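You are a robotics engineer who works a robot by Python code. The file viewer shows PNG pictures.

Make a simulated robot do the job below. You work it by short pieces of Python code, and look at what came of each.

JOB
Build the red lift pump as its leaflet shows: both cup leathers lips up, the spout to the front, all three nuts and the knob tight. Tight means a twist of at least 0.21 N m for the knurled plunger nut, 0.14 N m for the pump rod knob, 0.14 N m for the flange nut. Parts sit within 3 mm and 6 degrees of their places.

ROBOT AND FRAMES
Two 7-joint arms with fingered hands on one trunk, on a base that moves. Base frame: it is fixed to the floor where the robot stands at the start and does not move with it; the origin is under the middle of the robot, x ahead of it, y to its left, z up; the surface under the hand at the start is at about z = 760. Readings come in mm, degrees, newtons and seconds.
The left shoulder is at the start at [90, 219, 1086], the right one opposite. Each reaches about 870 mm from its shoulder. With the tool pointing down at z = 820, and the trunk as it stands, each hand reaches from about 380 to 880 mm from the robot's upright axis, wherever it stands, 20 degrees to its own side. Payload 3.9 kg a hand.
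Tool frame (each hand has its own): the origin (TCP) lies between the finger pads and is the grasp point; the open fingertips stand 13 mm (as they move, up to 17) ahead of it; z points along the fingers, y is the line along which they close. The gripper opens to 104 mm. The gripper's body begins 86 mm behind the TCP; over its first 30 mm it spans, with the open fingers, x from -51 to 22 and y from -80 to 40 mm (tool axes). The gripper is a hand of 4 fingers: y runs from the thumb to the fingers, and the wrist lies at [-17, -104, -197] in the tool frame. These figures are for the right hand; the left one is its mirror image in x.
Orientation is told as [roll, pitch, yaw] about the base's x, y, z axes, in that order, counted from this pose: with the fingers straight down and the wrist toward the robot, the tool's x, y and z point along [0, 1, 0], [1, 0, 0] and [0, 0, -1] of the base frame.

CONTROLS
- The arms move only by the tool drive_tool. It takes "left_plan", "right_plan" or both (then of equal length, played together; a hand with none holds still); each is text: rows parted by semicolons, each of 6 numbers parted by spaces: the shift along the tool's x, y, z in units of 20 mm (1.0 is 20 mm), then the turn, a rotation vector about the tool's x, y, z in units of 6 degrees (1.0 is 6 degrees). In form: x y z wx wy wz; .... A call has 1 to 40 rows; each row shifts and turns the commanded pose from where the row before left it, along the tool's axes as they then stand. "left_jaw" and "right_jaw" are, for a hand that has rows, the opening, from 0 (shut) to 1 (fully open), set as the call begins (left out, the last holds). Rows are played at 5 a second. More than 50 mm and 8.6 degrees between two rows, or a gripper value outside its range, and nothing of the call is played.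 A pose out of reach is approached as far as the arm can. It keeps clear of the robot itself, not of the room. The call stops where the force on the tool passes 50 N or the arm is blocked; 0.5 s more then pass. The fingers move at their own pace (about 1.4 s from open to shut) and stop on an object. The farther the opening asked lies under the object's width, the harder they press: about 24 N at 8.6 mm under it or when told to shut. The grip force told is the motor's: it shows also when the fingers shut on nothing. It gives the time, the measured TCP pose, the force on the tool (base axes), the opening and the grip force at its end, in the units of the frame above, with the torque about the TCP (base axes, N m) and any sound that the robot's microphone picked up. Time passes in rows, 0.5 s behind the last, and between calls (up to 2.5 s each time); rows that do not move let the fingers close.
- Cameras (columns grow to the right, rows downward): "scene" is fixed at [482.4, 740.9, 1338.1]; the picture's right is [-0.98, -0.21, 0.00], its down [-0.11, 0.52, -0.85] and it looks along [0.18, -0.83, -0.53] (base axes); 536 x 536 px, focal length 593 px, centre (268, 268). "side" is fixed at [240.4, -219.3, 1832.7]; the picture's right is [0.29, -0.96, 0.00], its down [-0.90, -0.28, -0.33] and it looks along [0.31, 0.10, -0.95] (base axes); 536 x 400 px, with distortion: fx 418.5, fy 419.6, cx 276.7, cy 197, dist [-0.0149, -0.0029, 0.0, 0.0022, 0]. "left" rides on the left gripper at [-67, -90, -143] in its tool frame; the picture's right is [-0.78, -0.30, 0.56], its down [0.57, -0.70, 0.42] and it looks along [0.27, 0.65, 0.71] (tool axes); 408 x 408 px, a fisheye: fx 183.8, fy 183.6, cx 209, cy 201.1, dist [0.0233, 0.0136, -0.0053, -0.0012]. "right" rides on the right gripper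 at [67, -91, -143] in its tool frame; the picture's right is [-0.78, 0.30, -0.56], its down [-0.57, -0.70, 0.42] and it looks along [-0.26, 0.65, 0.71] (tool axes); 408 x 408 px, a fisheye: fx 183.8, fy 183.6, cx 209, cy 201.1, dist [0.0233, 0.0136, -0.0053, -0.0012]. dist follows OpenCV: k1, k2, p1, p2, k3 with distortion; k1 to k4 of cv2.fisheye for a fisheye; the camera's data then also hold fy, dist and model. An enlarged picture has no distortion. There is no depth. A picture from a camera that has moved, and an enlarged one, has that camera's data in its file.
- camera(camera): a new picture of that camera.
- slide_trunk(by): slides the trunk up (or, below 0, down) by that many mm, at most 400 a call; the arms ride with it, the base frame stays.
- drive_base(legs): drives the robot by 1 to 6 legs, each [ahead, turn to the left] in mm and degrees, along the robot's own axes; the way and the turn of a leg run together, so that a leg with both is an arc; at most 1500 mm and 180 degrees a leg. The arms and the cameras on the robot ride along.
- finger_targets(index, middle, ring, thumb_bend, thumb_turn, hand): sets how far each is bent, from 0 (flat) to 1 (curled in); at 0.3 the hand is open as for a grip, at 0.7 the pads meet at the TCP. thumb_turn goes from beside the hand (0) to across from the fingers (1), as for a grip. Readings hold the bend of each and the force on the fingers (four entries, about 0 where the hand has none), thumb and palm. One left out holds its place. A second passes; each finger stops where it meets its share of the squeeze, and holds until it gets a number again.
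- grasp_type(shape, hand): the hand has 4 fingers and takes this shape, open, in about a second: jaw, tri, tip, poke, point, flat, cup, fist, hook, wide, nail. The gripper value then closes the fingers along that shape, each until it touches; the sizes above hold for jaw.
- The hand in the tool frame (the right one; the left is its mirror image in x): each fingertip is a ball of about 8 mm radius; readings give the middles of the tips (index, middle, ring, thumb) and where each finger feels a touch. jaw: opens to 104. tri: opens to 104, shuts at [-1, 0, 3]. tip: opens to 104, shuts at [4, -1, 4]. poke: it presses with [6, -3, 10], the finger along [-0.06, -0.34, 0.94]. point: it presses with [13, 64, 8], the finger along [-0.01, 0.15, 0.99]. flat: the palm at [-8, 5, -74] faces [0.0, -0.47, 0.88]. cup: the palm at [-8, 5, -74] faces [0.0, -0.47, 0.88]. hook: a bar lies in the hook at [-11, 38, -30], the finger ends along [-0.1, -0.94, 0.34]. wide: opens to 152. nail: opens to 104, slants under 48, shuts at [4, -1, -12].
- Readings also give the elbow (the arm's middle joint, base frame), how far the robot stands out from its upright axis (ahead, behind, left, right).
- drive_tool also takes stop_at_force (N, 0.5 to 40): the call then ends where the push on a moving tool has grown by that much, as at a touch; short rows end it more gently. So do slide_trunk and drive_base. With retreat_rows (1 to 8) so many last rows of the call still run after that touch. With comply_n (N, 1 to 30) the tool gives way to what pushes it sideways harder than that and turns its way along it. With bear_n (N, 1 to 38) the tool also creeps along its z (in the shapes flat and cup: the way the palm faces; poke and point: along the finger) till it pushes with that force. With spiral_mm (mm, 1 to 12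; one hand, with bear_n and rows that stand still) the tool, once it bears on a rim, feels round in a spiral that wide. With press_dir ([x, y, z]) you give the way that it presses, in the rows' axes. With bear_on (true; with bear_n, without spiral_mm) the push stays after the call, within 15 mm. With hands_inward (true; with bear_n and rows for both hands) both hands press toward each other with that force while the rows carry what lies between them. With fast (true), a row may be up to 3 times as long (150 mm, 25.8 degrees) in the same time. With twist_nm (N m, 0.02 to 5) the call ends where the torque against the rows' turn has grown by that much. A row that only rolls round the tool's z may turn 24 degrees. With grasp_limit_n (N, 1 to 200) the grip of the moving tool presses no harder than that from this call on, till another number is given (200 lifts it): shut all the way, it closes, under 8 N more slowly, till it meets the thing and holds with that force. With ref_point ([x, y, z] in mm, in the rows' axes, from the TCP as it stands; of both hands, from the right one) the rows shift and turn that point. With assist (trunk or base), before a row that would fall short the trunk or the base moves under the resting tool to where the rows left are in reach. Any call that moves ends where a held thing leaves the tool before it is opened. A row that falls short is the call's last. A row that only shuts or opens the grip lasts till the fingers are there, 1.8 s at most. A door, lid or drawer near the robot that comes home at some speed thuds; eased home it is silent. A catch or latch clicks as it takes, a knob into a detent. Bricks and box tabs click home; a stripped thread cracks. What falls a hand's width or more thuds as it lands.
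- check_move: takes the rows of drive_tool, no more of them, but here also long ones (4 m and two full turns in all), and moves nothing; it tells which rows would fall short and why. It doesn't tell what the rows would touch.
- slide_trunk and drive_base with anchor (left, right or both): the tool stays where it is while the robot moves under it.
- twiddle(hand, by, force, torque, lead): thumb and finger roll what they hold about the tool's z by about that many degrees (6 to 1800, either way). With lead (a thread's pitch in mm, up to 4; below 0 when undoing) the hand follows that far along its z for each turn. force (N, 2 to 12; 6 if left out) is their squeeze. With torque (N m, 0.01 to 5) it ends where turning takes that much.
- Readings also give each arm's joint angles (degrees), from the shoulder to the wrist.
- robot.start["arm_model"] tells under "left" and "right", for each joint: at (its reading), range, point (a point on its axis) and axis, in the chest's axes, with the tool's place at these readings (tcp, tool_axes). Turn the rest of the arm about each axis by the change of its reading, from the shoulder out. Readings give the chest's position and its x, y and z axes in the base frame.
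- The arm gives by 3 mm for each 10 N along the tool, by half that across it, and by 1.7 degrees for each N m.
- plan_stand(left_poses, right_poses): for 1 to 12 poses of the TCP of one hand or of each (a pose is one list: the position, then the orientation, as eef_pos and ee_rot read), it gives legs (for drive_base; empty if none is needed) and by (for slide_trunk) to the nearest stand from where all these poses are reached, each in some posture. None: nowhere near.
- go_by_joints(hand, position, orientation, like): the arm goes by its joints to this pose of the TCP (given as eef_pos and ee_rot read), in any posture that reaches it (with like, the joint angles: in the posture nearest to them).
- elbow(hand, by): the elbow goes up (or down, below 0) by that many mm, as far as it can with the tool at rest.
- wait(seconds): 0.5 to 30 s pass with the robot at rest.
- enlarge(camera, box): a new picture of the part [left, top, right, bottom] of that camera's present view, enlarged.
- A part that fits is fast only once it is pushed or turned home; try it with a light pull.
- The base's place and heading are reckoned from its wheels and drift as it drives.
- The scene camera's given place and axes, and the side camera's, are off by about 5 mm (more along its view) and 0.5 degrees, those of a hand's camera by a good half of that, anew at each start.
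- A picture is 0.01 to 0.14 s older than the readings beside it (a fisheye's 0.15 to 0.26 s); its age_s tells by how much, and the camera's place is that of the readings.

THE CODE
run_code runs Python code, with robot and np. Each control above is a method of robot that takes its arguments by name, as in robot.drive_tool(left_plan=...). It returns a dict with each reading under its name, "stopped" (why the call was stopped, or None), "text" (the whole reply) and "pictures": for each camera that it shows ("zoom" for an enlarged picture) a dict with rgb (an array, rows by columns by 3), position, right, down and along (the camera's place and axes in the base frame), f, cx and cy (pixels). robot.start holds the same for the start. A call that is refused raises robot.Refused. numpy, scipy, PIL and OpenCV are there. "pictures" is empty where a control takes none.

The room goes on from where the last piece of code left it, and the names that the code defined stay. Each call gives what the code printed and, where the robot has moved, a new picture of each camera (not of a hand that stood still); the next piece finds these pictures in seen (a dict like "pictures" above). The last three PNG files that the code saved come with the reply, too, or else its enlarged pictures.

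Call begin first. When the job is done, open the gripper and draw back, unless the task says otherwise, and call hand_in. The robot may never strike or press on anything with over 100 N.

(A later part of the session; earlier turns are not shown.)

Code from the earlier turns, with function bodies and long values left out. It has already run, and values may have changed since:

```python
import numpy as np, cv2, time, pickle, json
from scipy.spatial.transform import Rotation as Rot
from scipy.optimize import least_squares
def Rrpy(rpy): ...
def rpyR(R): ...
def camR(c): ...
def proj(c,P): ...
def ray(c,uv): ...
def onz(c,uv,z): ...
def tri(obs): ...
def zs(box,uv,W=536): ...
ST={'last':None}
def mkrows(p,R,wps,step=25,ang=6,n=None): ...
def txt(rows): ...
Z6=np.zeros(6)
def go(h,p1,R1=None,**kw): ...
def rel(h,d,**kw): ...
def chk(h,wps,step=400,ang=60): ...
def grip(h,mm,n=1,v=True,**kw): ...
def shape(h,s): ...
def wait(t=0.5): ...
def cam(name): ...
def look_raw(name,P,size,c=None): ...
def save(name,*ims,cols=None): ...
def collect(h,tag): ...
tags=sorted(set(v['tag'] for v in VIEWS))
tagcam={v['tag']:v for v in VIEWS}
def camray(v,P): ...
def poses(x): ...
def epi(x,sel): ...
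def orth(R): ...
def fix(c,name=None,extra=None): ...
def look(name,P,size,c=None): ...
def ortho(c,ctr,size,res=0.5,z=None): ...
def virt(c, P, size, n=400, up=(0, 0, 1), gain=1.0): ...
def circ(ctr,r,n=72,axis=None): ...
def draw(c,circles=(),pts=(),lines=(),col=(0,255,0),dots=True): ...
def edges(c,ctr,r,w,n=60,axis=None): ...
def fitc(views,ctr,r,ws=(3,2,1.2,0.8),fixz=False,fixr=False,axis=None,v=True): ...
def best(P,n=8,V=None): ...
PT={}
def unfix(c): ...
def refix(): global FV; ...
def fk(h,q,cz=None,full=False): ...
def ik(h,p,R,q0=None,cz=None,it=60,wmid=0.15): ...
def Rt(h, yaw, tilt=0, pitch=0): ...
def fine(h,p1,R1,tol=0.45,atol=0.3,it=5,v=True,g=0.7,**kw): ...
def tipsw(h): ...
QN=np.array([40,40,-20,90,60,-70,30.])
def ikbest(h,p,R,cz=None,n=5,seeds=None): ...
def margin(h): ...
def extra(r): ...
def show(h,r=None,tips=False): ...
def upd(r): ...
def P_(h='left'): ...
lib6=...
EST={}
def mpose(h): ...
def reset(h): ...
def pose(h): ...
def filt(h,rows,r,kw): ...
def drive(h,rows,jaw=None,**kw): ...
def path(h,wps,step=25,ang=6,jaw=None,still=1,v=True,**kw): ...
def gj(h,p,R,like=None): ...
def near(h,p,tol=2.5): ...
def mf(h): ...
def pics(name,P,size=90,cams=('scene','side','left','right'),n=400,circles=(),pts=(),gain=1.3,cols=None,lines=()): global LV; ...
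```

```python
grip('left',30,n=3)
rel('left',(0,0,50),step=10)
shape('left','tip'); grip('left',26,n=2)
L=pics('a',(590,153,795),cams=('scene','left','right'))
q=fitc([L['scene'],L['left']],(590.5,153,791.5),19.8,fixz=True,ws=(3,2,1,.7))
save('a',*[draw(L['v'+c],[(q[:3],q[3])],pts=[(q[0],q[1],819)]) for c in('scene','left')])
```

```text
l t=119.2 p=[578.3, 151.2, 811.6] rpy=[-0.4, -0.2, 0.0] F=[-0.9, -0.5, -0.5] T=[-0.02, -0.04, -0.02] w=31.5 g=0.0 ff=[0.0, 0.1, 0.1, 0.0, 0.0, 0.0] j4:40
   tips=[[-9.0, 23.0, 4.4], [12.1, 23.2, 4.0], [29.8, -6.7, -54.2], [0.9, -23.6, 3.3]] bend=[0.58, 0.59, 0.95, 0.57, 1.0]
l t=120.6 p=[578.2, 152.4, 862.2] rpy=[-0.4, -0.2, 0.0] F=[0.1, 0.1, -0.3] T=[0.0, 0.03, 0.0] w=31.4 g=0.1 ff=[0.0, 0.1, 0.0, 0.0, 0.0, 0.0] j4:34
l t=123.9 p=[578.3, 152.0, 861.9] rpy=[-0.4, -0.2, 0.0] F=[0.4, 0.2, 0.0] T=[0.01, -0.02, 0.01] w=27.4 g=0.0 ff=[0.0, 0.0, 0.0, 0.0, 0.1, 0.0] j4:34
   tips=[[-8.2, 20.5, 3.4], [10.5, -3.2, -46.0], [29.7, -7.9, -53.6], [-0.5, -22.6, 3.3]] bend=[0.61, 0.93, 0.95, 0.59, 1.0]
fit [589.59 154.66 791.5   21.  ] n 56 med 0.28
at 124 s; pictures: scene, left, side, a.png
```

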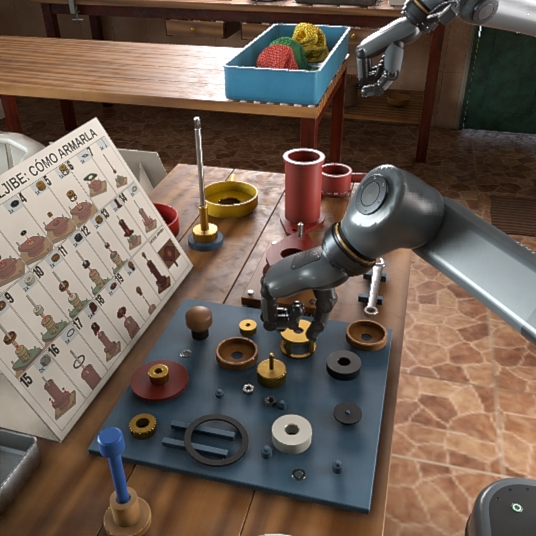

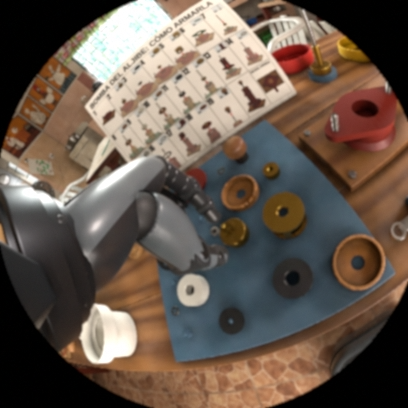

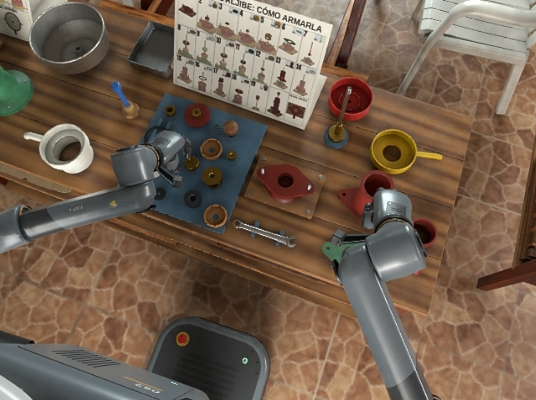

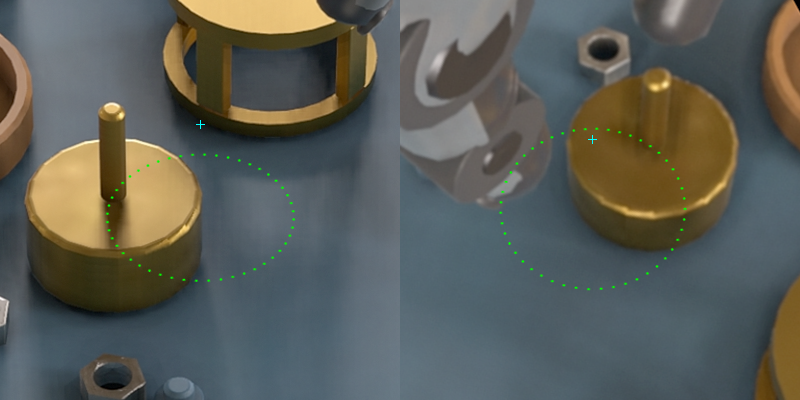

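```python
P,e=tri([(L['vscene'],(111,108)),(L['vleft'],(257,76))]); print(P,e)
q=fitc([L['scene'],L['left']],(P[0],P[1],791.5),19.8,fixz=True,ws=(1.5,1,.7))
seat=(P[:2]+q[:2])/2
R=Rrpy((0,0,0))
def tcp_for(P,R,off): return np.array(P,float)-R@np.array(off,float)
tp=tcp_for((*seat,807),R,(-4,-1,3.5)); print(tp)
go('left',tp+[0,0,40],R); go('left',tp,R,step=10,stop_at_force=4); near('left',tp)
pics('a',(*seat,805),cams=('scene','left'))
grip('left',0,n=4,grasp_limit_n=12)
pics('b',(*seat,805),cams=('scene','left'))
```

```text
[610.52 151.86 818.58] [0.36, 0.36]
fit [610.7  151.73 791.5   19.64] n 97 med 0.21
[611.61 155.79 810.5 ]
l t=124.9 p=[611.4, 154.6, 849.9] rpy=[0.1, -0.2, -0.2] F=[-0.3, 0.6, -0.4] T=[0.03, 0.03, -0.02] w=25.3 g=0.0 ff=[0.0, 0.1, 0.0, 0.0, 0.0, 0.0] j4:42
l t=126.8 p=[612.0, 156.4, 810.9] rpy=[0.1, -0.2, -0.2] F=[0.8, 0.1, -0.7] T=[-0.01, 0.0, -0.03] w=25.3 g=0.1 ff=[0.0, 0.1, 0.0, 0.1, 0.0, 0.0] j4:47
l t=128.8 p=[612.2, 156.9, 811.9] rpy=[0.1, -0.3, -0.1] F=[-0.6, -0.2, 0.7] T=[-0.02, 0.03, 0.0] w=0.1 g=12.1 ff=[13.0, 0.1, 0.0, 0.1, 13.3, 0.0] j4:47
   tips=[[-6.5, 5.7, 5.6], [11.1, -2.4, -52.3], [30.0, -6.9, -59.8], [4.1, -6.7, 3.0]] bend=[0.7, 0.97, 0.99, 0.7, 1.0]
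at 129 s; pictures: scene, left, side, a.png, b.png
```

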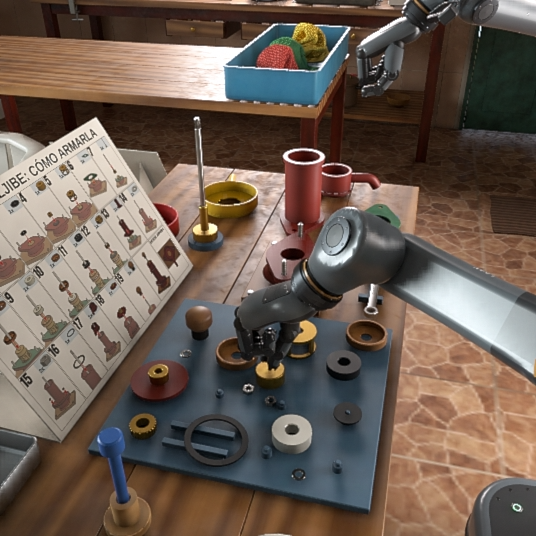

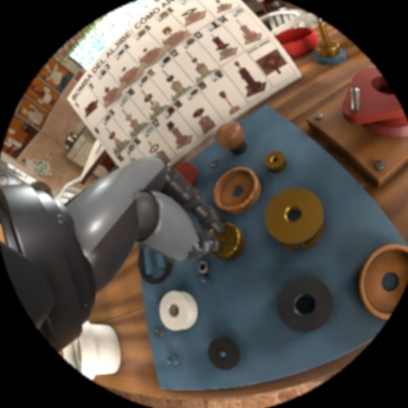

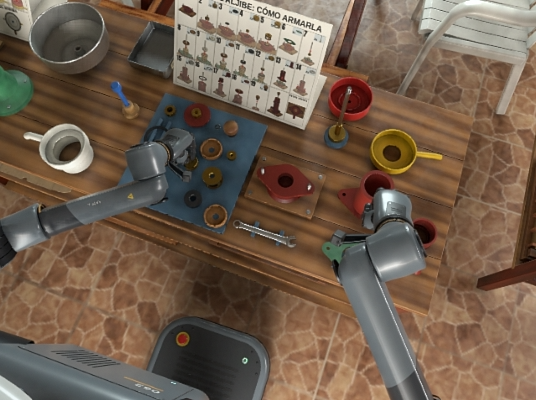

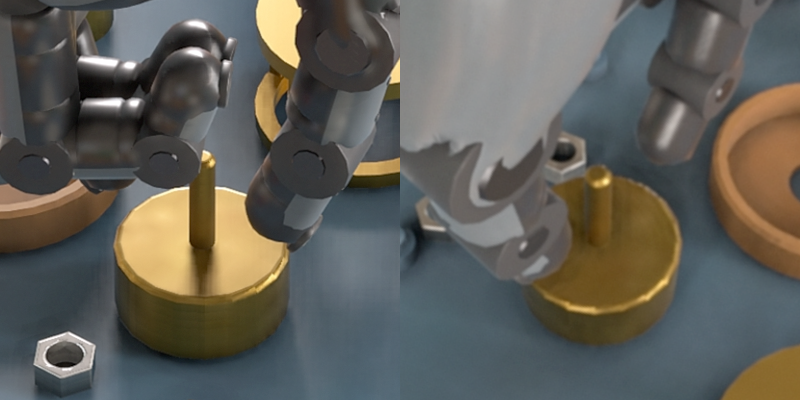

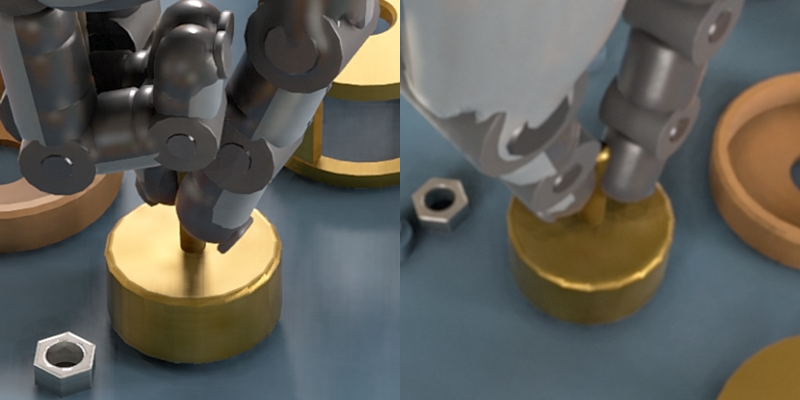

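```python
grip('left',26,n=3)
rel('left',(0,0,50),step=10)
shape('left','tri'); grip('left',52,n=2)
L=pics('a',(610,153,795),cams=('scene','left'))
q=fitc([L['scene'],L['left']],(611,153,791.5),19.7,fixz=True,fixr=True,ws=(4,3,2,1,.7))
save('a',*[draw(L['v'+c],[(q[:3],q[3])],pts=[(q[0],q[1],819)]) for c in('scene','left')])
```

```text
l t=130.8 p=[612.1, 156.8, 811.6] rpy=[0.1, -0.3, -0.1] F=[-0.7, 0.2, -0.9] T=[0.0, 0.02, 0.02] w=26.0 g=0.0 ff=[0.0, 0.1, 0.0, 0.0, 0.1, 0.0] j4:47
   tips=[[-9.4, 20.2, 5.0], [11.5, -3.8, -46.5], [30.2, -6.9, -53.6], [-1.1, -22.2, 2.7]] bend=[0.6, 0.93, 0.95, 0.59, 1.0]
l t=132.2 p=[612.3, 155.6, 861.3] rpy=[0.1, -0.3, -0.1] F=[0.5, 0.4, 0.3] T=[0.0, 0.02, -0.03] w=26.0 g=0.0 ff=[0.1, 0.0, 0.0, 0.1, 0.1, 0.1] j4:41
l t=135.2 p=[612.2, 155.6, 860.9] rpy=[0.1, -0.3, -0.1] F=[0.2, 0.2, 0.2] T=[-0.03, -0.01, 0.01] w=51.7 g=0.1 ff=[0.0, 0.1, 0.1, 0.1, 0.1, 0.0] j4:41
   tips=[[-9.9, 33.2, 3.7], [10.8, 33.8, 4.1], [30.2, -6.9, -53.6], [0.7, -33.7, 2.9]] bend=[0.5, 0.5, 0.95, 0.5, 1.0]
fit [610.32 153.24 791.5   19.7 ] n 87 med 0.2
at 135 s; pictures: scene, left, side, a.png
```

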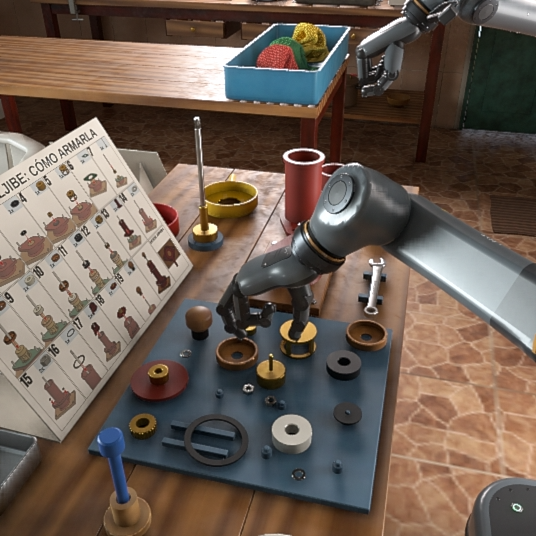

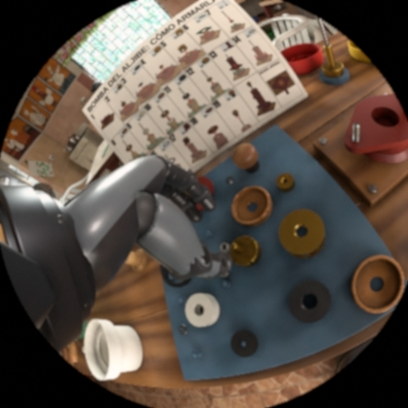

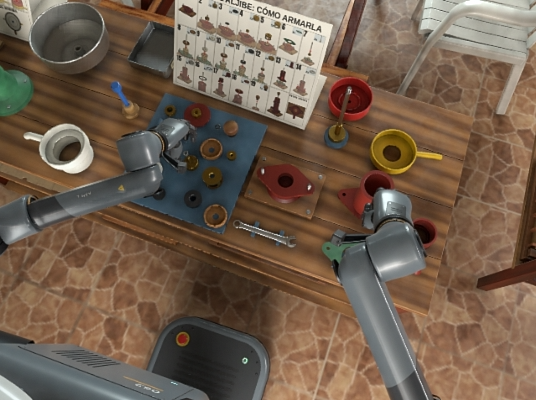

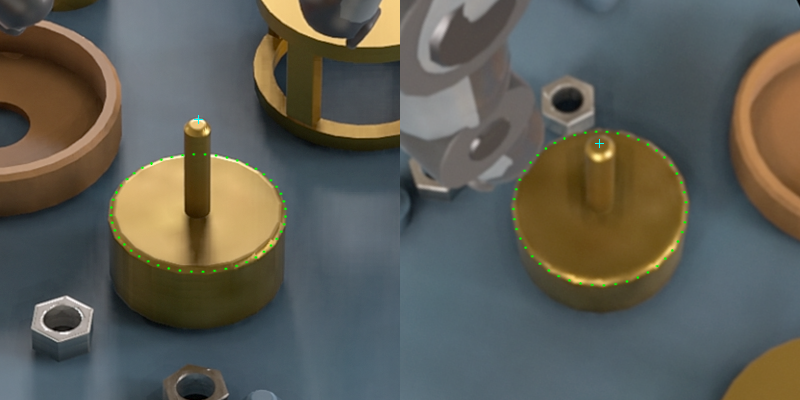

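```python
R=Rrpy((0,0,12))
tp=tcp_for((610.3,153.0,787.5),R,(0.5,0.5,3.5)); print(tp)
go('left',tp+[0,0,40],R); go('left',tp,R,step=10,stop_at_force=4); near('left',tp)
grip('left',0,n=4,grasp_limit_n=14)
rel('left',(0,0,12),step=4)
wait(1); show('left',tips=True); print(mf('left'))
L=pics('a',(610,153,803),cams=('scene','left'))
```

```text
[609.91 152.41 791.  ]
l t=136.2 p=[609.3, 151.7, 830.6] rpy=[-0.1, 0.4, 11.9] F=[-0.3, 0.3, 0.0] T=[-0.01, -0.02, 0.01] w=51.7 g=0.1 ff=[0.1, 0.0, 0.1, 0.0, 0.0, 0.0] j6:43
l t=138.3 p=[609.7, 152.4, 789.8] rpy=[0.0, 0.1, 12.2] F=[-0.1, 0.5, -0.1] T=[0.02, 0.02, 0.02] w=51.7 g=0.1 ff=[0.1, 0.1, 0.0, 0.1, 0.0, 0.0] j6:48
l t=140.1 p=[609.7, 152.4, 789.8] rpy=[0.0, 0.1, 12.2] F=[0.0, -0.2, -0.4] T=[0.01, 0.02, -0.01] w=33.1 g=13.9 ff=[5.7, 7.1, 0.0, 0.0, 12.6, 0.0] j6:48
   tips=[[-8.4, 23.3, 4.1], [10.8, 22.9, 4.3], [29.7, -6.8, -60.5], [0.4, -26.4, 2.0]] bend=[0.59, 0.58, 0.99, 0.57, 1.0]
l t=141.1 p=[608.9, 152.8, 803.0] rpy=[0.0, 0.1, 12.2] F=[-0.3, 0.1, -0.8] T=[0.02, 0.03, 0.02] w=33.1 g=14.0 ff=[5.7, 7.0, 0.0, 0.1, 12.6, 0.1] j6:46
l t=142.1 p=[609.0, 152.8, 802.9] rpy=[0.0, 0.1, 12.2] F=[-0.4, -0.1, -0.1] T=[0.01, -0.02, 0.01] w=33.1 g=13.7 ff=[5.7, 7.0, 0.0, 0.0, 12.5, 0.0] j6:46
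   tips=[[-8.4, 23.3, 4.1], [10.8, 22.9, 4.3], [29.1, -5.2, -64.4], [0.4, -26.4, 2.0]] bend=[0.59, 0.58, 1.0, 0.57, 1.0]
[0.12, -0.01, -0.38]
at 142 s; pictures: scene, left, side, a.png
```

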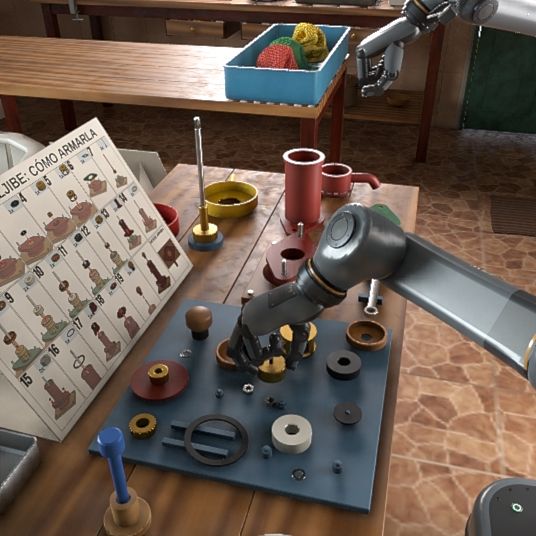

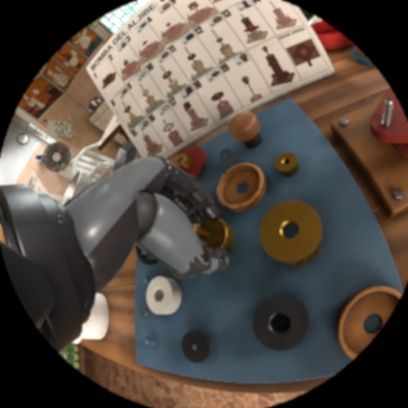

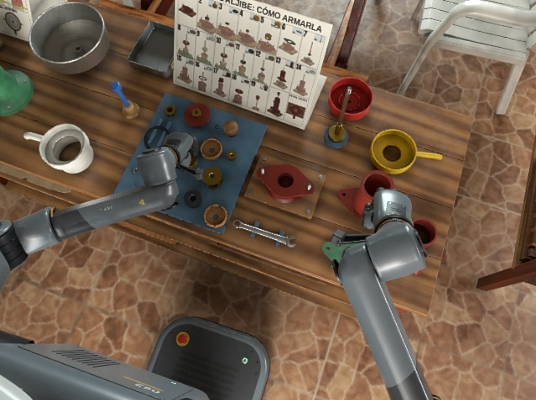

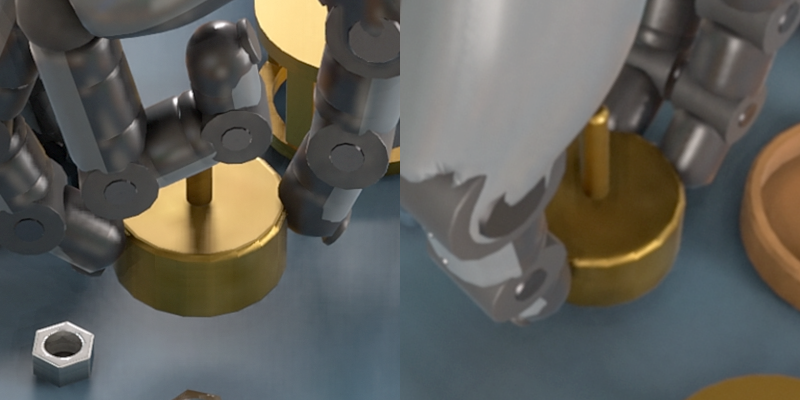

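```python
B=PT['basehole'][:3].copy()
R0_=Rrpy((0,0,0))
go('right',(600,-330,1020),R0_)
p,R=pose('left')
path('left',[((p[0],p[1],900),R),((B[0],B[1],900),R0_),((B[0],B[1],846),R0_)],step=20)
p,R=pose('left'); top=p+[0,0,0.5]
L=pics('a',(B[0],B[1],835),cams=('scene','left','right','side'))
q=fitc([L['scene'],L['left'],L['right']],top,19.7,fixr=True,ws=(2,1.5,1,.7))
save('a',*[draw(L['v'+c],[(q[:3],q[3]),(q[:3]-[0,0,18],20),(B,20.57)],pts=[q[:3]+[0,0,26.5]]) for c in('scene','left','right','side')],cols=2)
```

```text
r t=143.5 p=[600.1, -329.6, 1020.4] rpy=[-0.1, -0.1, 0.0] F=[-0.6, -1.3, 1.2] T=[0.01, -0.02, 0.02] w=0.1 g=0.0 ff=[0.1, 0.1, 0.0, 0.0, 0.0, 0.0] j4:30
l t=148.5 p=[628.5, -111.7, 846.4] rpy=[-0.3, 0.0, 0.1] F=[0.5, -1.2, -0.7] T=[0.01, -0.01, 0.01] w=33.1 g=13.9 ff=[5.8, 7.0, 0.0, 0.0, 12.5, 0.0] j2:29
fit [ 628.23 -109.72  848.03   19.7 ] n 104 med 0.22
at 148 s; pictures: scene, right, left, side, a.png
```

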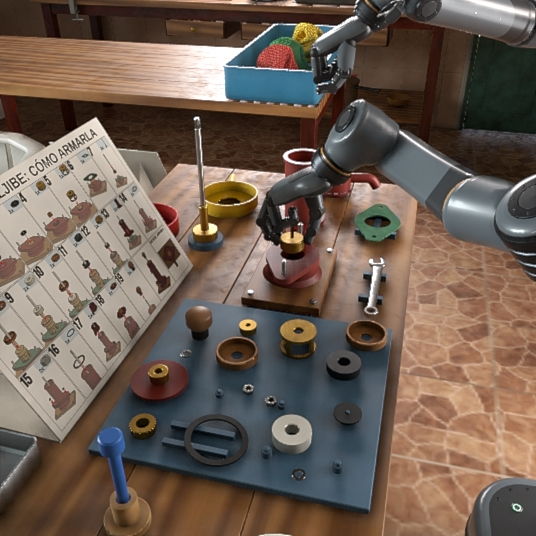

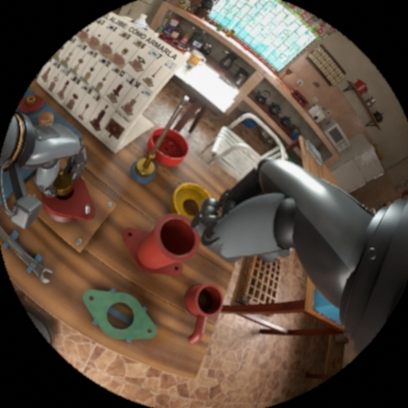

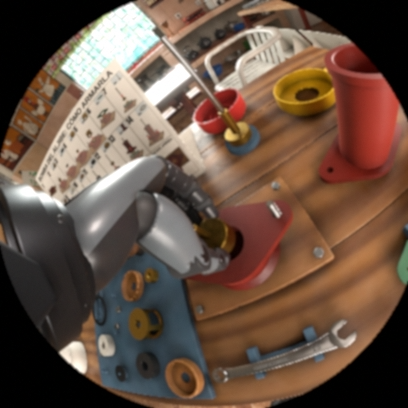

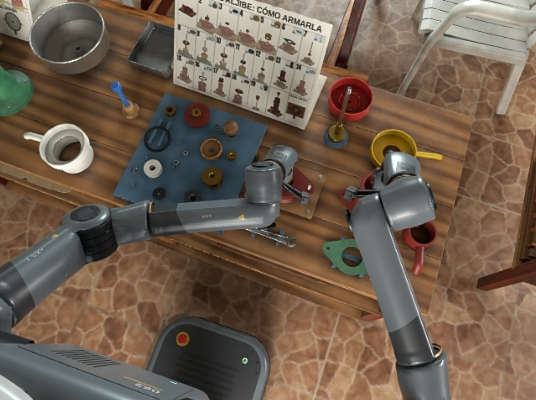

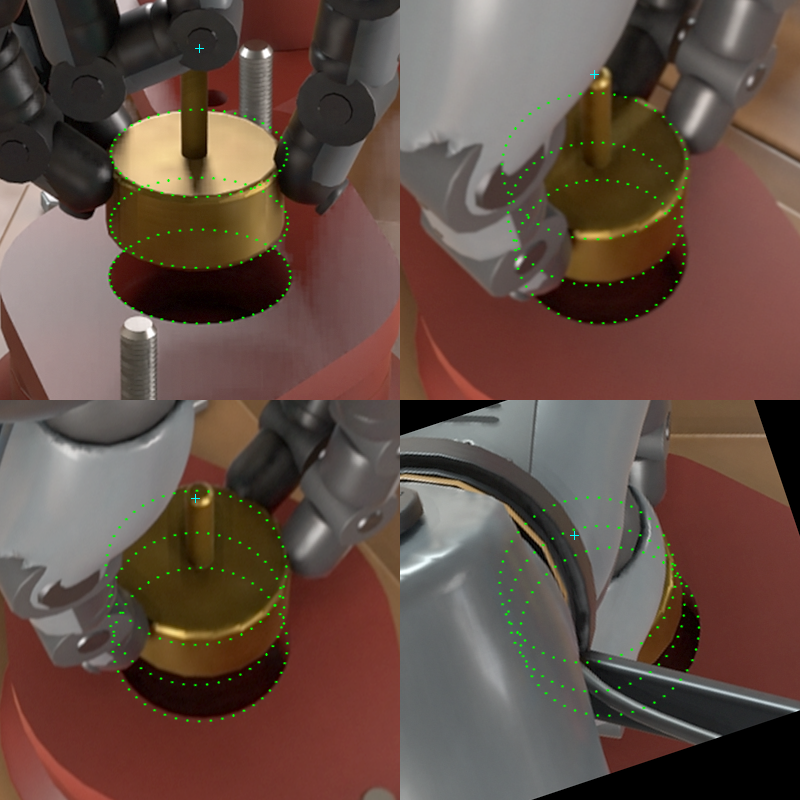

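```python
P,e=tri([(L['vscene'],(194.5,154)),(L['vleft'],(199,163)),(L['vright'],(201,163))]); print(P,e)
p,R=pose('left'); print('in tool',R.T@(P-p))
d=np.r_[B[:2]-P[:2],0]; print(d)
hb=P[2]-19-B[2]
go('left',p+d+[0,0,-(hb-3)],R,step=5)
r=rel('left',(0,0,-8.5),step=2,stop_at_force=3)
L=pics('a',(B[0],B[1],825),cams=('scene','left','right'),circles=[(B,20.57)])
```

```text
[ 629.34 -109.94  847.39] [0.06, 0.53, 0.54]
in tool [ 1.44  0.96 -1.2 ]
[-1.08 -1.14  0.  ]
l t=149.3 p=[627.9, -112.2, 836.6] rpy=[-0.3, 0.0, 0.1] F=[0.1, 0.0, -0.4] T=[0.03, 0.03, -0.04] w=33.1 g=13.7 ff=[5.8, 7.1, 0.0, 0.1, 12.5, 0.0] j2:28
l t=151.0 p=[627.6, -112.9, 828.0] rpy=[-0.3, 0.0, 0.1] F=[-0.2, 0.1, -0.2] T=[0.01, 0.0, 0.01] w=33.1 g=14.1 ff=[6.1, 7.0, 0.0, 0.0, 12.4, 0.1] j2:28
at 151 s; pictures: scene, left, side, a.png
```

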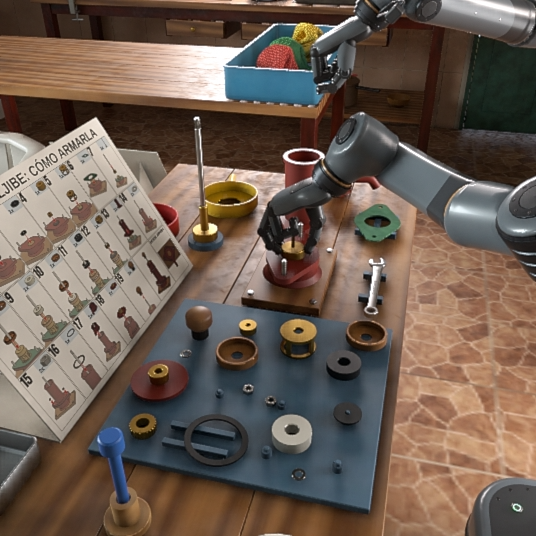

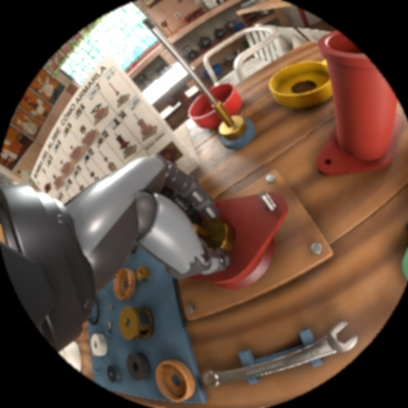

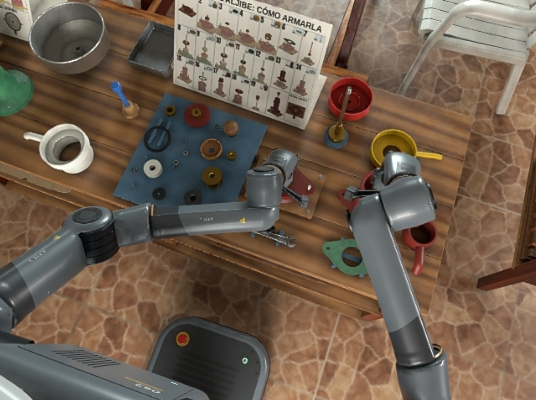

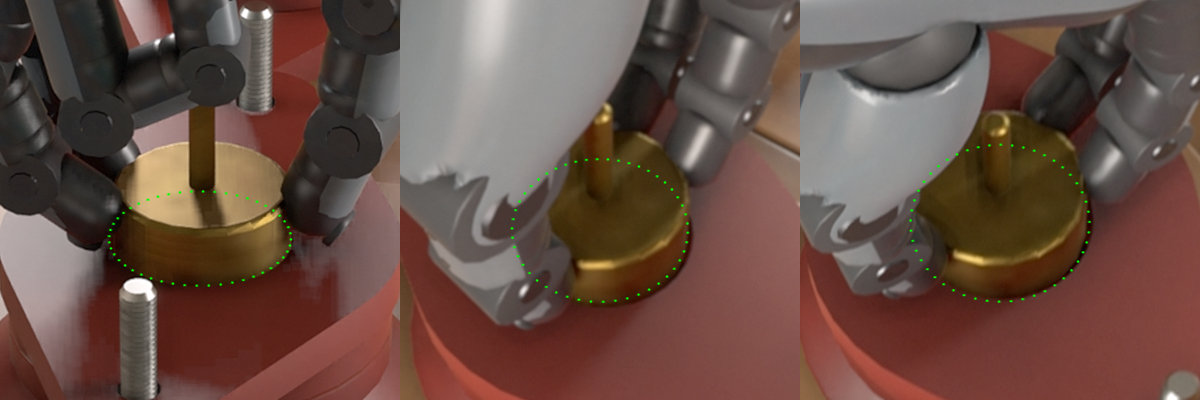

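```python
r=rel('left',(0,0,-4),step=1,stop_at_force=2.5)
rel('left',(0,0,1),step=1)
grip('left',50,n=3)
rel('left',(0,0,60),step=15)
L=pics('a',(B[0],B[1],820),cams=('scene','left','right'),circles=[(B,20.57)],pts=[B,B+[0,0,26]])
```

```text
>> stopped in row 5 (left hand): the force on the tool changed by as much as was asked; the commanded pose now lies on the row's line, as far along as the tool got
l t=152.6 p=[626.6, -111.2, 825.6] rpy=[0.0, 0.0, 0.0] F=[0.0, 0.0, 1.2] T=[0.0, 0.01, 0.01] w=33.0 g=14.3 ff=[6.4, 7.0, 0.0, 0.1, 13.7, 0.1] j2:28 STOP=stopped in row 5 (left hand): the force on the tool changed by as much as was asked; the commanded pose now lies on the row's line, as far along as the tool got
l t=153.0 p=[626.8, -111.3, 825.8] rpy=[0.0, 0.1, 0.0] F=[0.0, -0.2, -1.1] T=[-0.02, 0.0, 0.01] w=33.0 g=14.3 ff=[6.0, 7.1, 0.1, 0.1, 12.7, 0.1] j2:28
l t=154.8 p=[627.5, -114.0, 825.8] rpy=[0.0, 0.0, 0.0] F=[-1.1, -0.3, 0.2] T=[0.01, 0.01, 0.0] w=49.4 g=0.0 ff=[0.1, 0.0, 0.1, 0.0, 0.0, 0.0] j2:28
   tips=[[-9.1, 31.9, 4.0], [10.9, 32.9, 4.1], [29.7, -6.7, -53.9], [0.1, -33.9, 2.8]] bend=[0.51, 0.51, 0.95, 0.51, 1.0]
l t=156.1 p=[626.9, -113.6, 886.2] rpy=[0.0, 0.0, 0.0] F=[0.1, -0.5, -0.5] T=[-0.01, -0.02, 0.01] w=49.4 g=0.1 ff=[0.0, 0.1, 0.1, 0.1, 0.0, 0.0] j2:30
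at 156 s; pictures: scene, left, side, a.png
```

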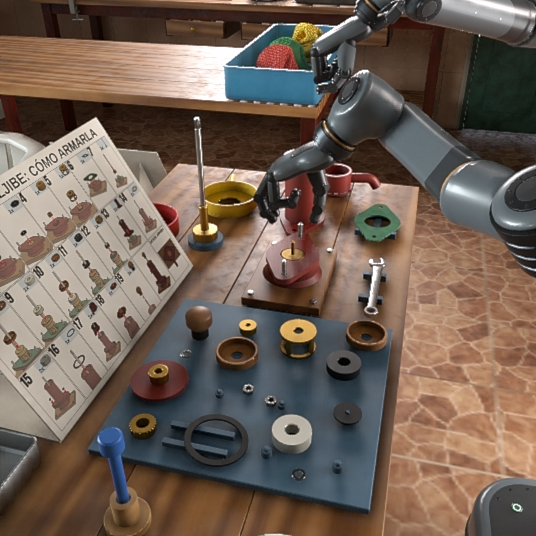

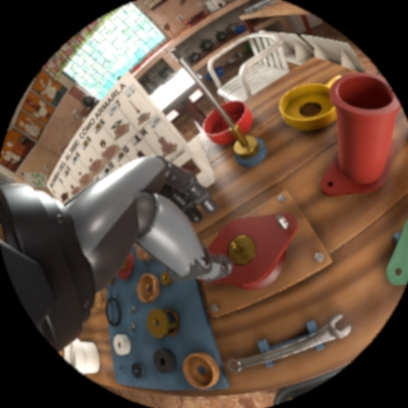

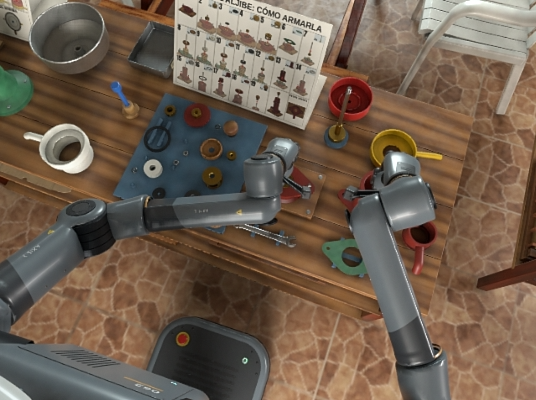

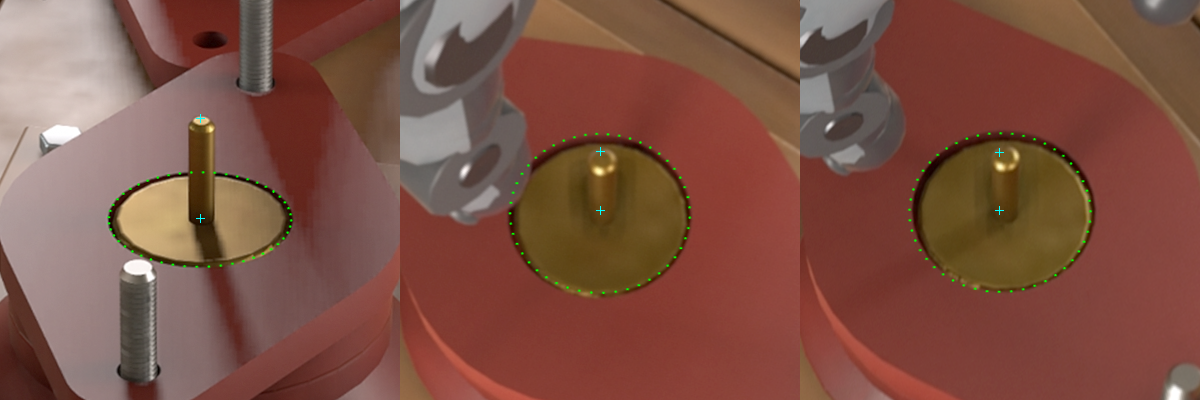

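```python
def pick(h,P,R,off,open_mm,force,lift=25,hover=40,safe=900,sf=4):
    tp=tcp_for(P,R,off); p,Rc=pose(h)
    grip(h,open_mm,v=False)
    z=max(safe,tp[2]+hover); wps=[]
    if p[2]<z-1: wps.append(((p[0],p[1],z),Rc))
    wps+=[((tp[0],tp[1],z),R),(tp+[0,0,hover],R)]
    path(h,wps,step=25,v=False); near(h,tp+[0,0,hover],3.5)
    r=go(h,tp,R,step=10,stop_at_force=sf); assert not r['stopped']; near(h,tp)
    grip(h,0,n=4,grasp_limit_n=force)
    if lift:
        rel(h,(0,0,lift),step=5); show(h,tips=True)
pick('left',(501.65,203.67,783.8),R0_,(1.2,0.8,3.3),48,7,lift=15)
L=pics('a',(501.6,203.7,797),cams=('scene','left'))
```

```text
l t=162.5 p=[501.4, 202.5, 786.0] rpy=[0.0, 0.0, 0.0] F=[0.4, 0.5, -0.8] T=[-0.02, 0.0, 0.0] w=48.6 g=0.0 ff=[0.0, 0.0, 0.0, 0.0, 0.1, 0.0] j4:29
l t=164.8 p=[500.7, 202.9, 787.6] rpy=[0.0, 0.0, 0.0] F=[-0.1, -1.2, 1.5] T=[0.01, 0.02, -0.05] w=27.2 g=6.5 ff=[2.6, 2.5, 0.0, 0.0, 5.0, 0.0] j4:29
   tips=[[-8.1, 19.2, 4.3], [10.8, 19.9, 4.3], [29.4, -6.6, -63.0], [-0.4, -24.2, 3.7]] bend=[0.61, 0.61, 1.0, 0.59, 1.0]
l t=166.1 p=[502.0, 202.3, 801.8] rpy=[0.0, 0.0, 0.0] F=[0.0, 0.6, 0.0] T=[0.01, -0.03, -0.03] w=19.3 g=5.0 ff=[1.6, 1.8, 0.0, 0.0, 3.4, 0.0] j4:26
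l t=166.1 p=[502.0, 202.3, 801.8] rpy=[0.0, 0.0, 0.0] F=[0.0, 0.6, 0.0] T=[0.01, -0.03, -0.03] w=19.3 g=5.0 ff=[1.6, 1.8, 0.0, 0.0, 3.4, 0.0] j4:26
   tips=[[-7.6, 16.3, 3.7], [11.2, 16.7, 3.6], [29.7, -4.4, -63.7], [0.3, -19.1, 2.9]] bend=[0.63, 0.63, 1.0, 0.62, 1.0]
at 166 s; pictures: scene, left, side, a.png
```

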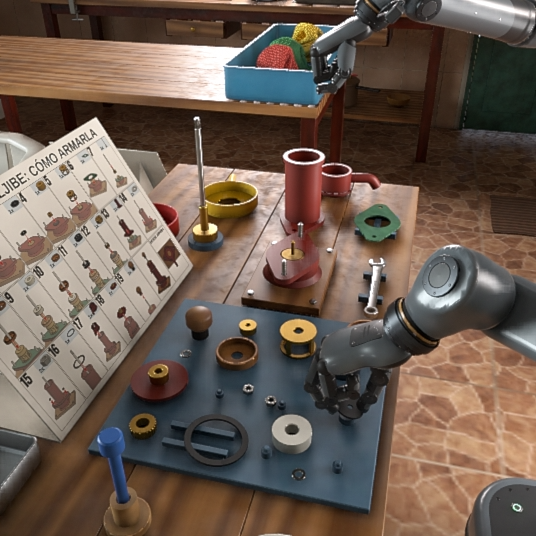

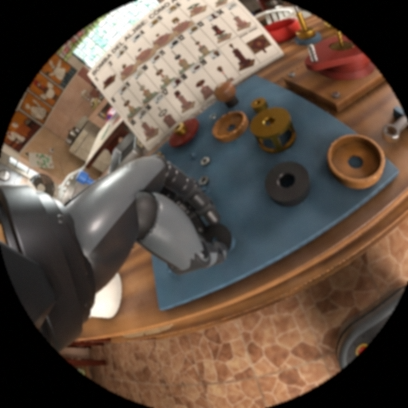

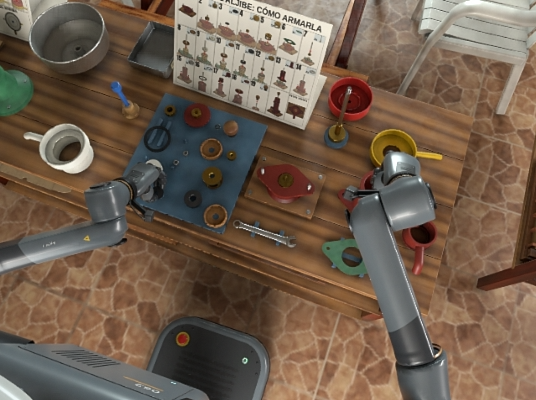

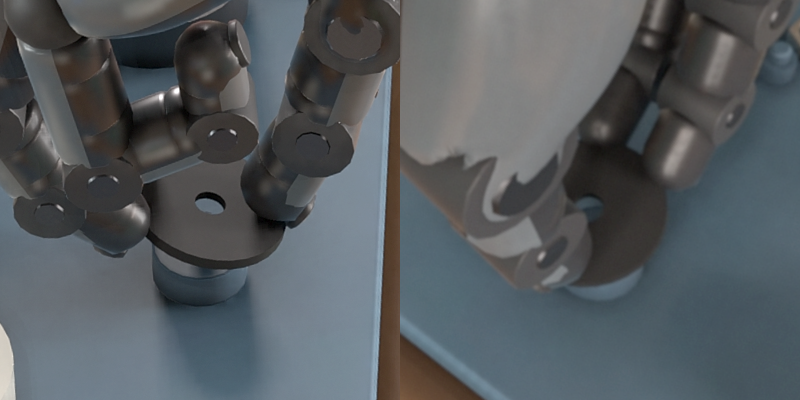

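```python
wait(0.5); show('left',tips=True); print(tipsw('left'))
L=pics('a',(501.6,203.7,795),size=70,n=500,cams=('scene','left'),pts=[tipsw('left')[i] for i in (0,1,3)],circles=[((501.65,203.67,782.3),3)],gain=1.6)
```

```text
l t=166.6 p=[502.0, 202.2, 801.8] rpy=[0.0, 0.0, 0.0] F=[-0.3, 0.7, 0.5] T=[0.0, 0.02, -0.03] w=18.2 g=5.1 ff=[2.1, 2.4, 0.0, 0.0, 4.5, 0.0] j4:26
   tips=[[-8.0, 15.6, 3.6], [10.7, 15.3, 4.1], [29.7, -4.4, -63.7], [0.1, -20.6, 2.4]] bend=[0.64, 0.64, 1.0, 0.62, 1.0]
[[516.95 194.43 798.11]
 [516.65 213.13 797.61]
 [496.95 232.13 865.41]
 [480.75 202.53 799.31]]
at 167 s; pictures: scene, side, a.png
```

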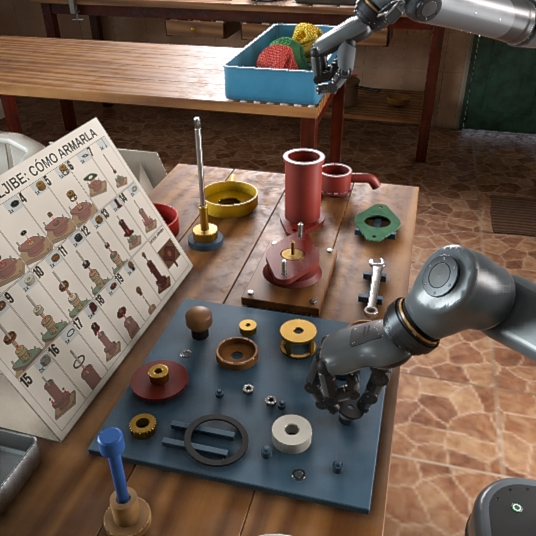

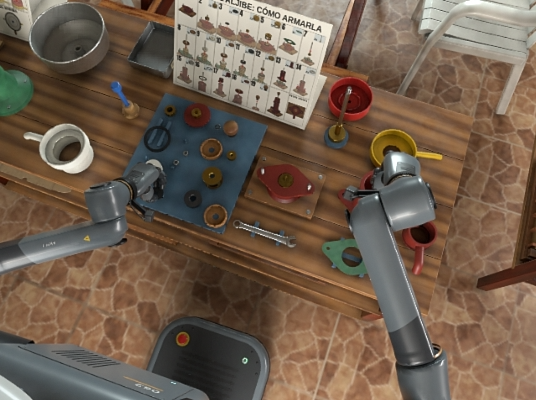

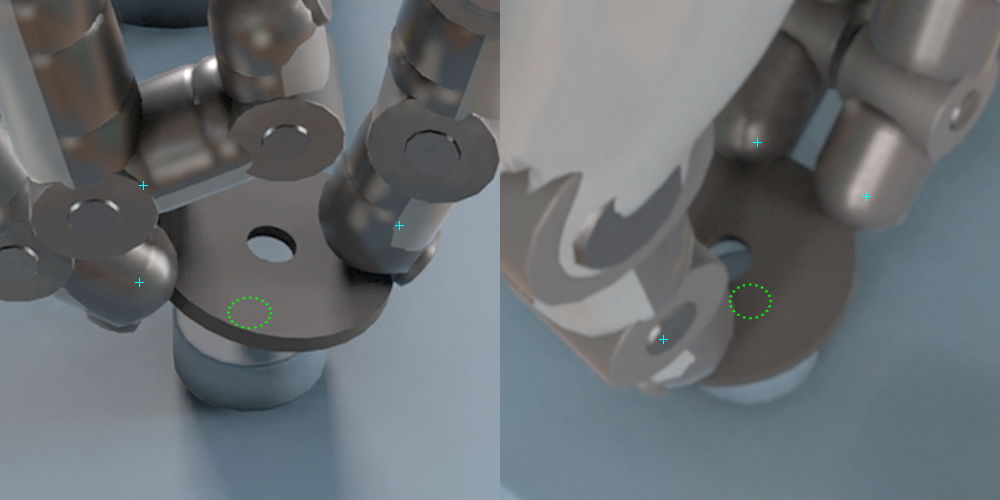

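```python
def axis_of(a,b): 
    v=np.array([np.tan(np.radians(a)),np.tan(np.radians(b)),1.]); return v/np.linalg.norm(v)
def fitpose(obs,ctr,ab=(0,0),prior=30):
    # obs: (cam, uv, radius, height along axis); radius 0 = centre point
    Cs=np.array([o[0]['position'] for o in obs]); D=np.array([ray(o[0],o[1]) for o in obs]); r=np.array([o[2] for o in obs]); hh=np.array([o[3] for o in obs])
    def res(q):
        ax=axis_of(*q[3:]); c=q[:3]+hh[:,None]*ax
        X=Cs+D*(((c-Cs)@ax)/(D@ax))[:,None]-c
        out=[]
        for i in range(len(obs)):
            out+= list(X[i]) if r[i]==0 else [np.linalg.norm(X[i])-r[i]]
        return np.r_[out,(q[3:]-ab)/prior]
    s=least_squares(res,np.r_[ctr,ab],loss='soft_l1',f_scale=.4); print('pose',s.x,'rms',round(float(np.sqrt(np.mean(s.fun**2))),2)); return s.x
a,b=L['vscene'],L['vleft']
obs=[(a,u,18,0) for u in [(178,289),(215,317),(260,333),(300,337),(340,331),(375,312),(390,285),(325,175)]]+[(a,(272,243),0,0)]+[(b,u,18,0) for u in [(356,260),(345,315),(300,162),(275,157)]]+[(b,(227,263),0,0)]
q=fitpose(obs,(499,203,797))
save('a',*[draw(v,[(q[:3],18,axis_of(*q[3:])),(q[:3],3.5,axis_of(*q[3:]))]) for v in(a,b)])
```

```text
pose [497.91 204.41 796.48  -8.97  -3.29] rms 0.45
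at 167 s; pictures: a.png
```

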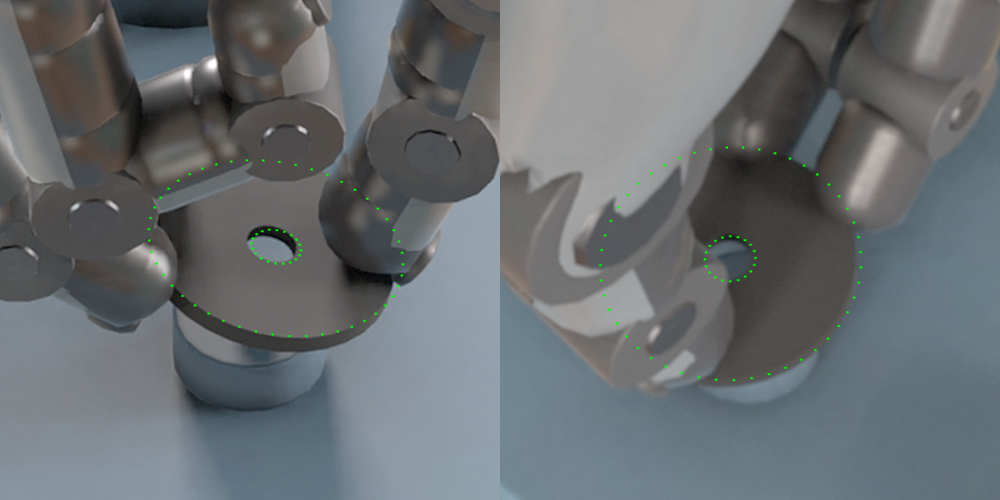

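```python
def level(h,c,ax,target=None):
    # returns R and in-tool offset so that the held thing's axis is vertical
    p,R=pose(h); off=R.T@(np.array(c)-p); v=np.cross(ax,[0,0,1.]); s=np.linalg.norm(v)
    Rc=Rot.from_rotvec(v/max(s,1e-9)*np.arcsin(s)).as_matrix()
    return Rc@R,off
Rl,off=level('left',q[:3],axis_of(*q[3:])); print(rpyR(Rl),off)
go('left',tcp_for((498,204,812),Rl,off),Rl,step=8,ang=3); show('left',tips=True)
path('left',[(tcp_for((500,20,815),Rl,off),Rl)],step=14); show('left',tips=True)
path('left',[(tcp_for((540,-70,835),Rl,off),Rl),(tcp_for((560,-111,858),Rl,off),Rl),(tcp_for((B[0],B[1],858),Rl,off),Rl),(tcp_for((B[0],B[1],850),Rl,off),Rl)],step=14); show('left',tips=True)
L=pics('a',(B[0],B[1],843),size=70,n=500,cams=('scene','left','right'),pts=[B+[0,0,25.5]],circles=[((B[0],B[1],850),18)],gain=1.6)
```

```text
[-3.29  8.96 -0.26] [ 1.99 -3.44  5.23]
l t=167.9 p=[502.8, 203.3, 816.5] rpy=[-3.5, 8.8, -0.4] F=[-0.7, 0.4, -0.6] T=[-0.01, 0.02, -0.02] w=18.1 g=4.8 ff=[2.2, 2.3, 0.0, 0.1, 4.6, 0.1] j4:26
l t=167.9 p=[502.8, 203.3, 816.5] rpy=[-3.5, 8.8, -0.4] F=[-0.7, 0.4, -0.6] T=[-0.01, 0.02, -0.02] w=18.1 g=4.8 ff=[2.2, 2.3, 0.0, 0.1, 4.6, 0.1] j4:26
   tips=[[-8.0, 15.6, 3.6], [10.7, 15.3, 4.1], [29.7, -4.4, -63.7], [0.1, -20.6, 2.4]] bend=[0.64, 0.64, 1.0, 0.62, 1.0]
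l t=171.0 p=[505.2, 17.5, 819.6] rpy=[-3.3, 8.8, -0.2] F=[-0.7, 0.0, -0.6] T=[0.02, 0.01, 0.0] w=17.4 g=4.8 ff=[2.1, 3.0, 0.0, 0.0, 4.8, 0.0] j6:35
l t=171.0 p=[505.2, 17.5, 819.6] rpy=[-3.3, 8.8, -0.2] F=[-0.7, 0.0, -0.6] T=[0.02, 0.01, 0.0] w=17.4 g=4.8 ff=[2.1, 3.0, 0.0, 0.0, 4.8, 0.0] j6:35
   tips=[[-8.7, 15.9, 4.6], [10.7, 15.3, 4.1], [30.0, -5.6, -61.9], [-0.4, -19.1, 3.2]] bend=[0.63, 0.64, 1.0, 0.62, 1.0]
l t=175.0 p=[633.9, -113.3, 855.7] rpy=[-3.3, 9.0, -0.2] F=[-0.4, -0.3, -0.1] T=[-0.01, -0.01, -0.02] w=16.6 g=4.7 ff=[2.3, 2.2, 0.0, 0.0, 4.2, 0.1] j2:27
l t=175.0 p=[633.9, -113.3, 855.7] rpy=[-3.3, 9.0, -0.2] F=[-0.4, -0.3, -0.1] T=[-0.01, -0.01, -0.02] w=16.6 g=4.7 ff=[2.3, 2.2, 0.0, 0.0, 4.2, 0.1] j2:27
   tips=[[-8.7, 15.9, 4.6], [10.8, 17.0, 5.1], [30.0, -5.6, -61.9], [-0.4, -19.1, 3.2]] bend=[0.63, 0.63, 1.0, 0.62, 1.0]
at 175 s; pictures: scene, left, side, a.png
```

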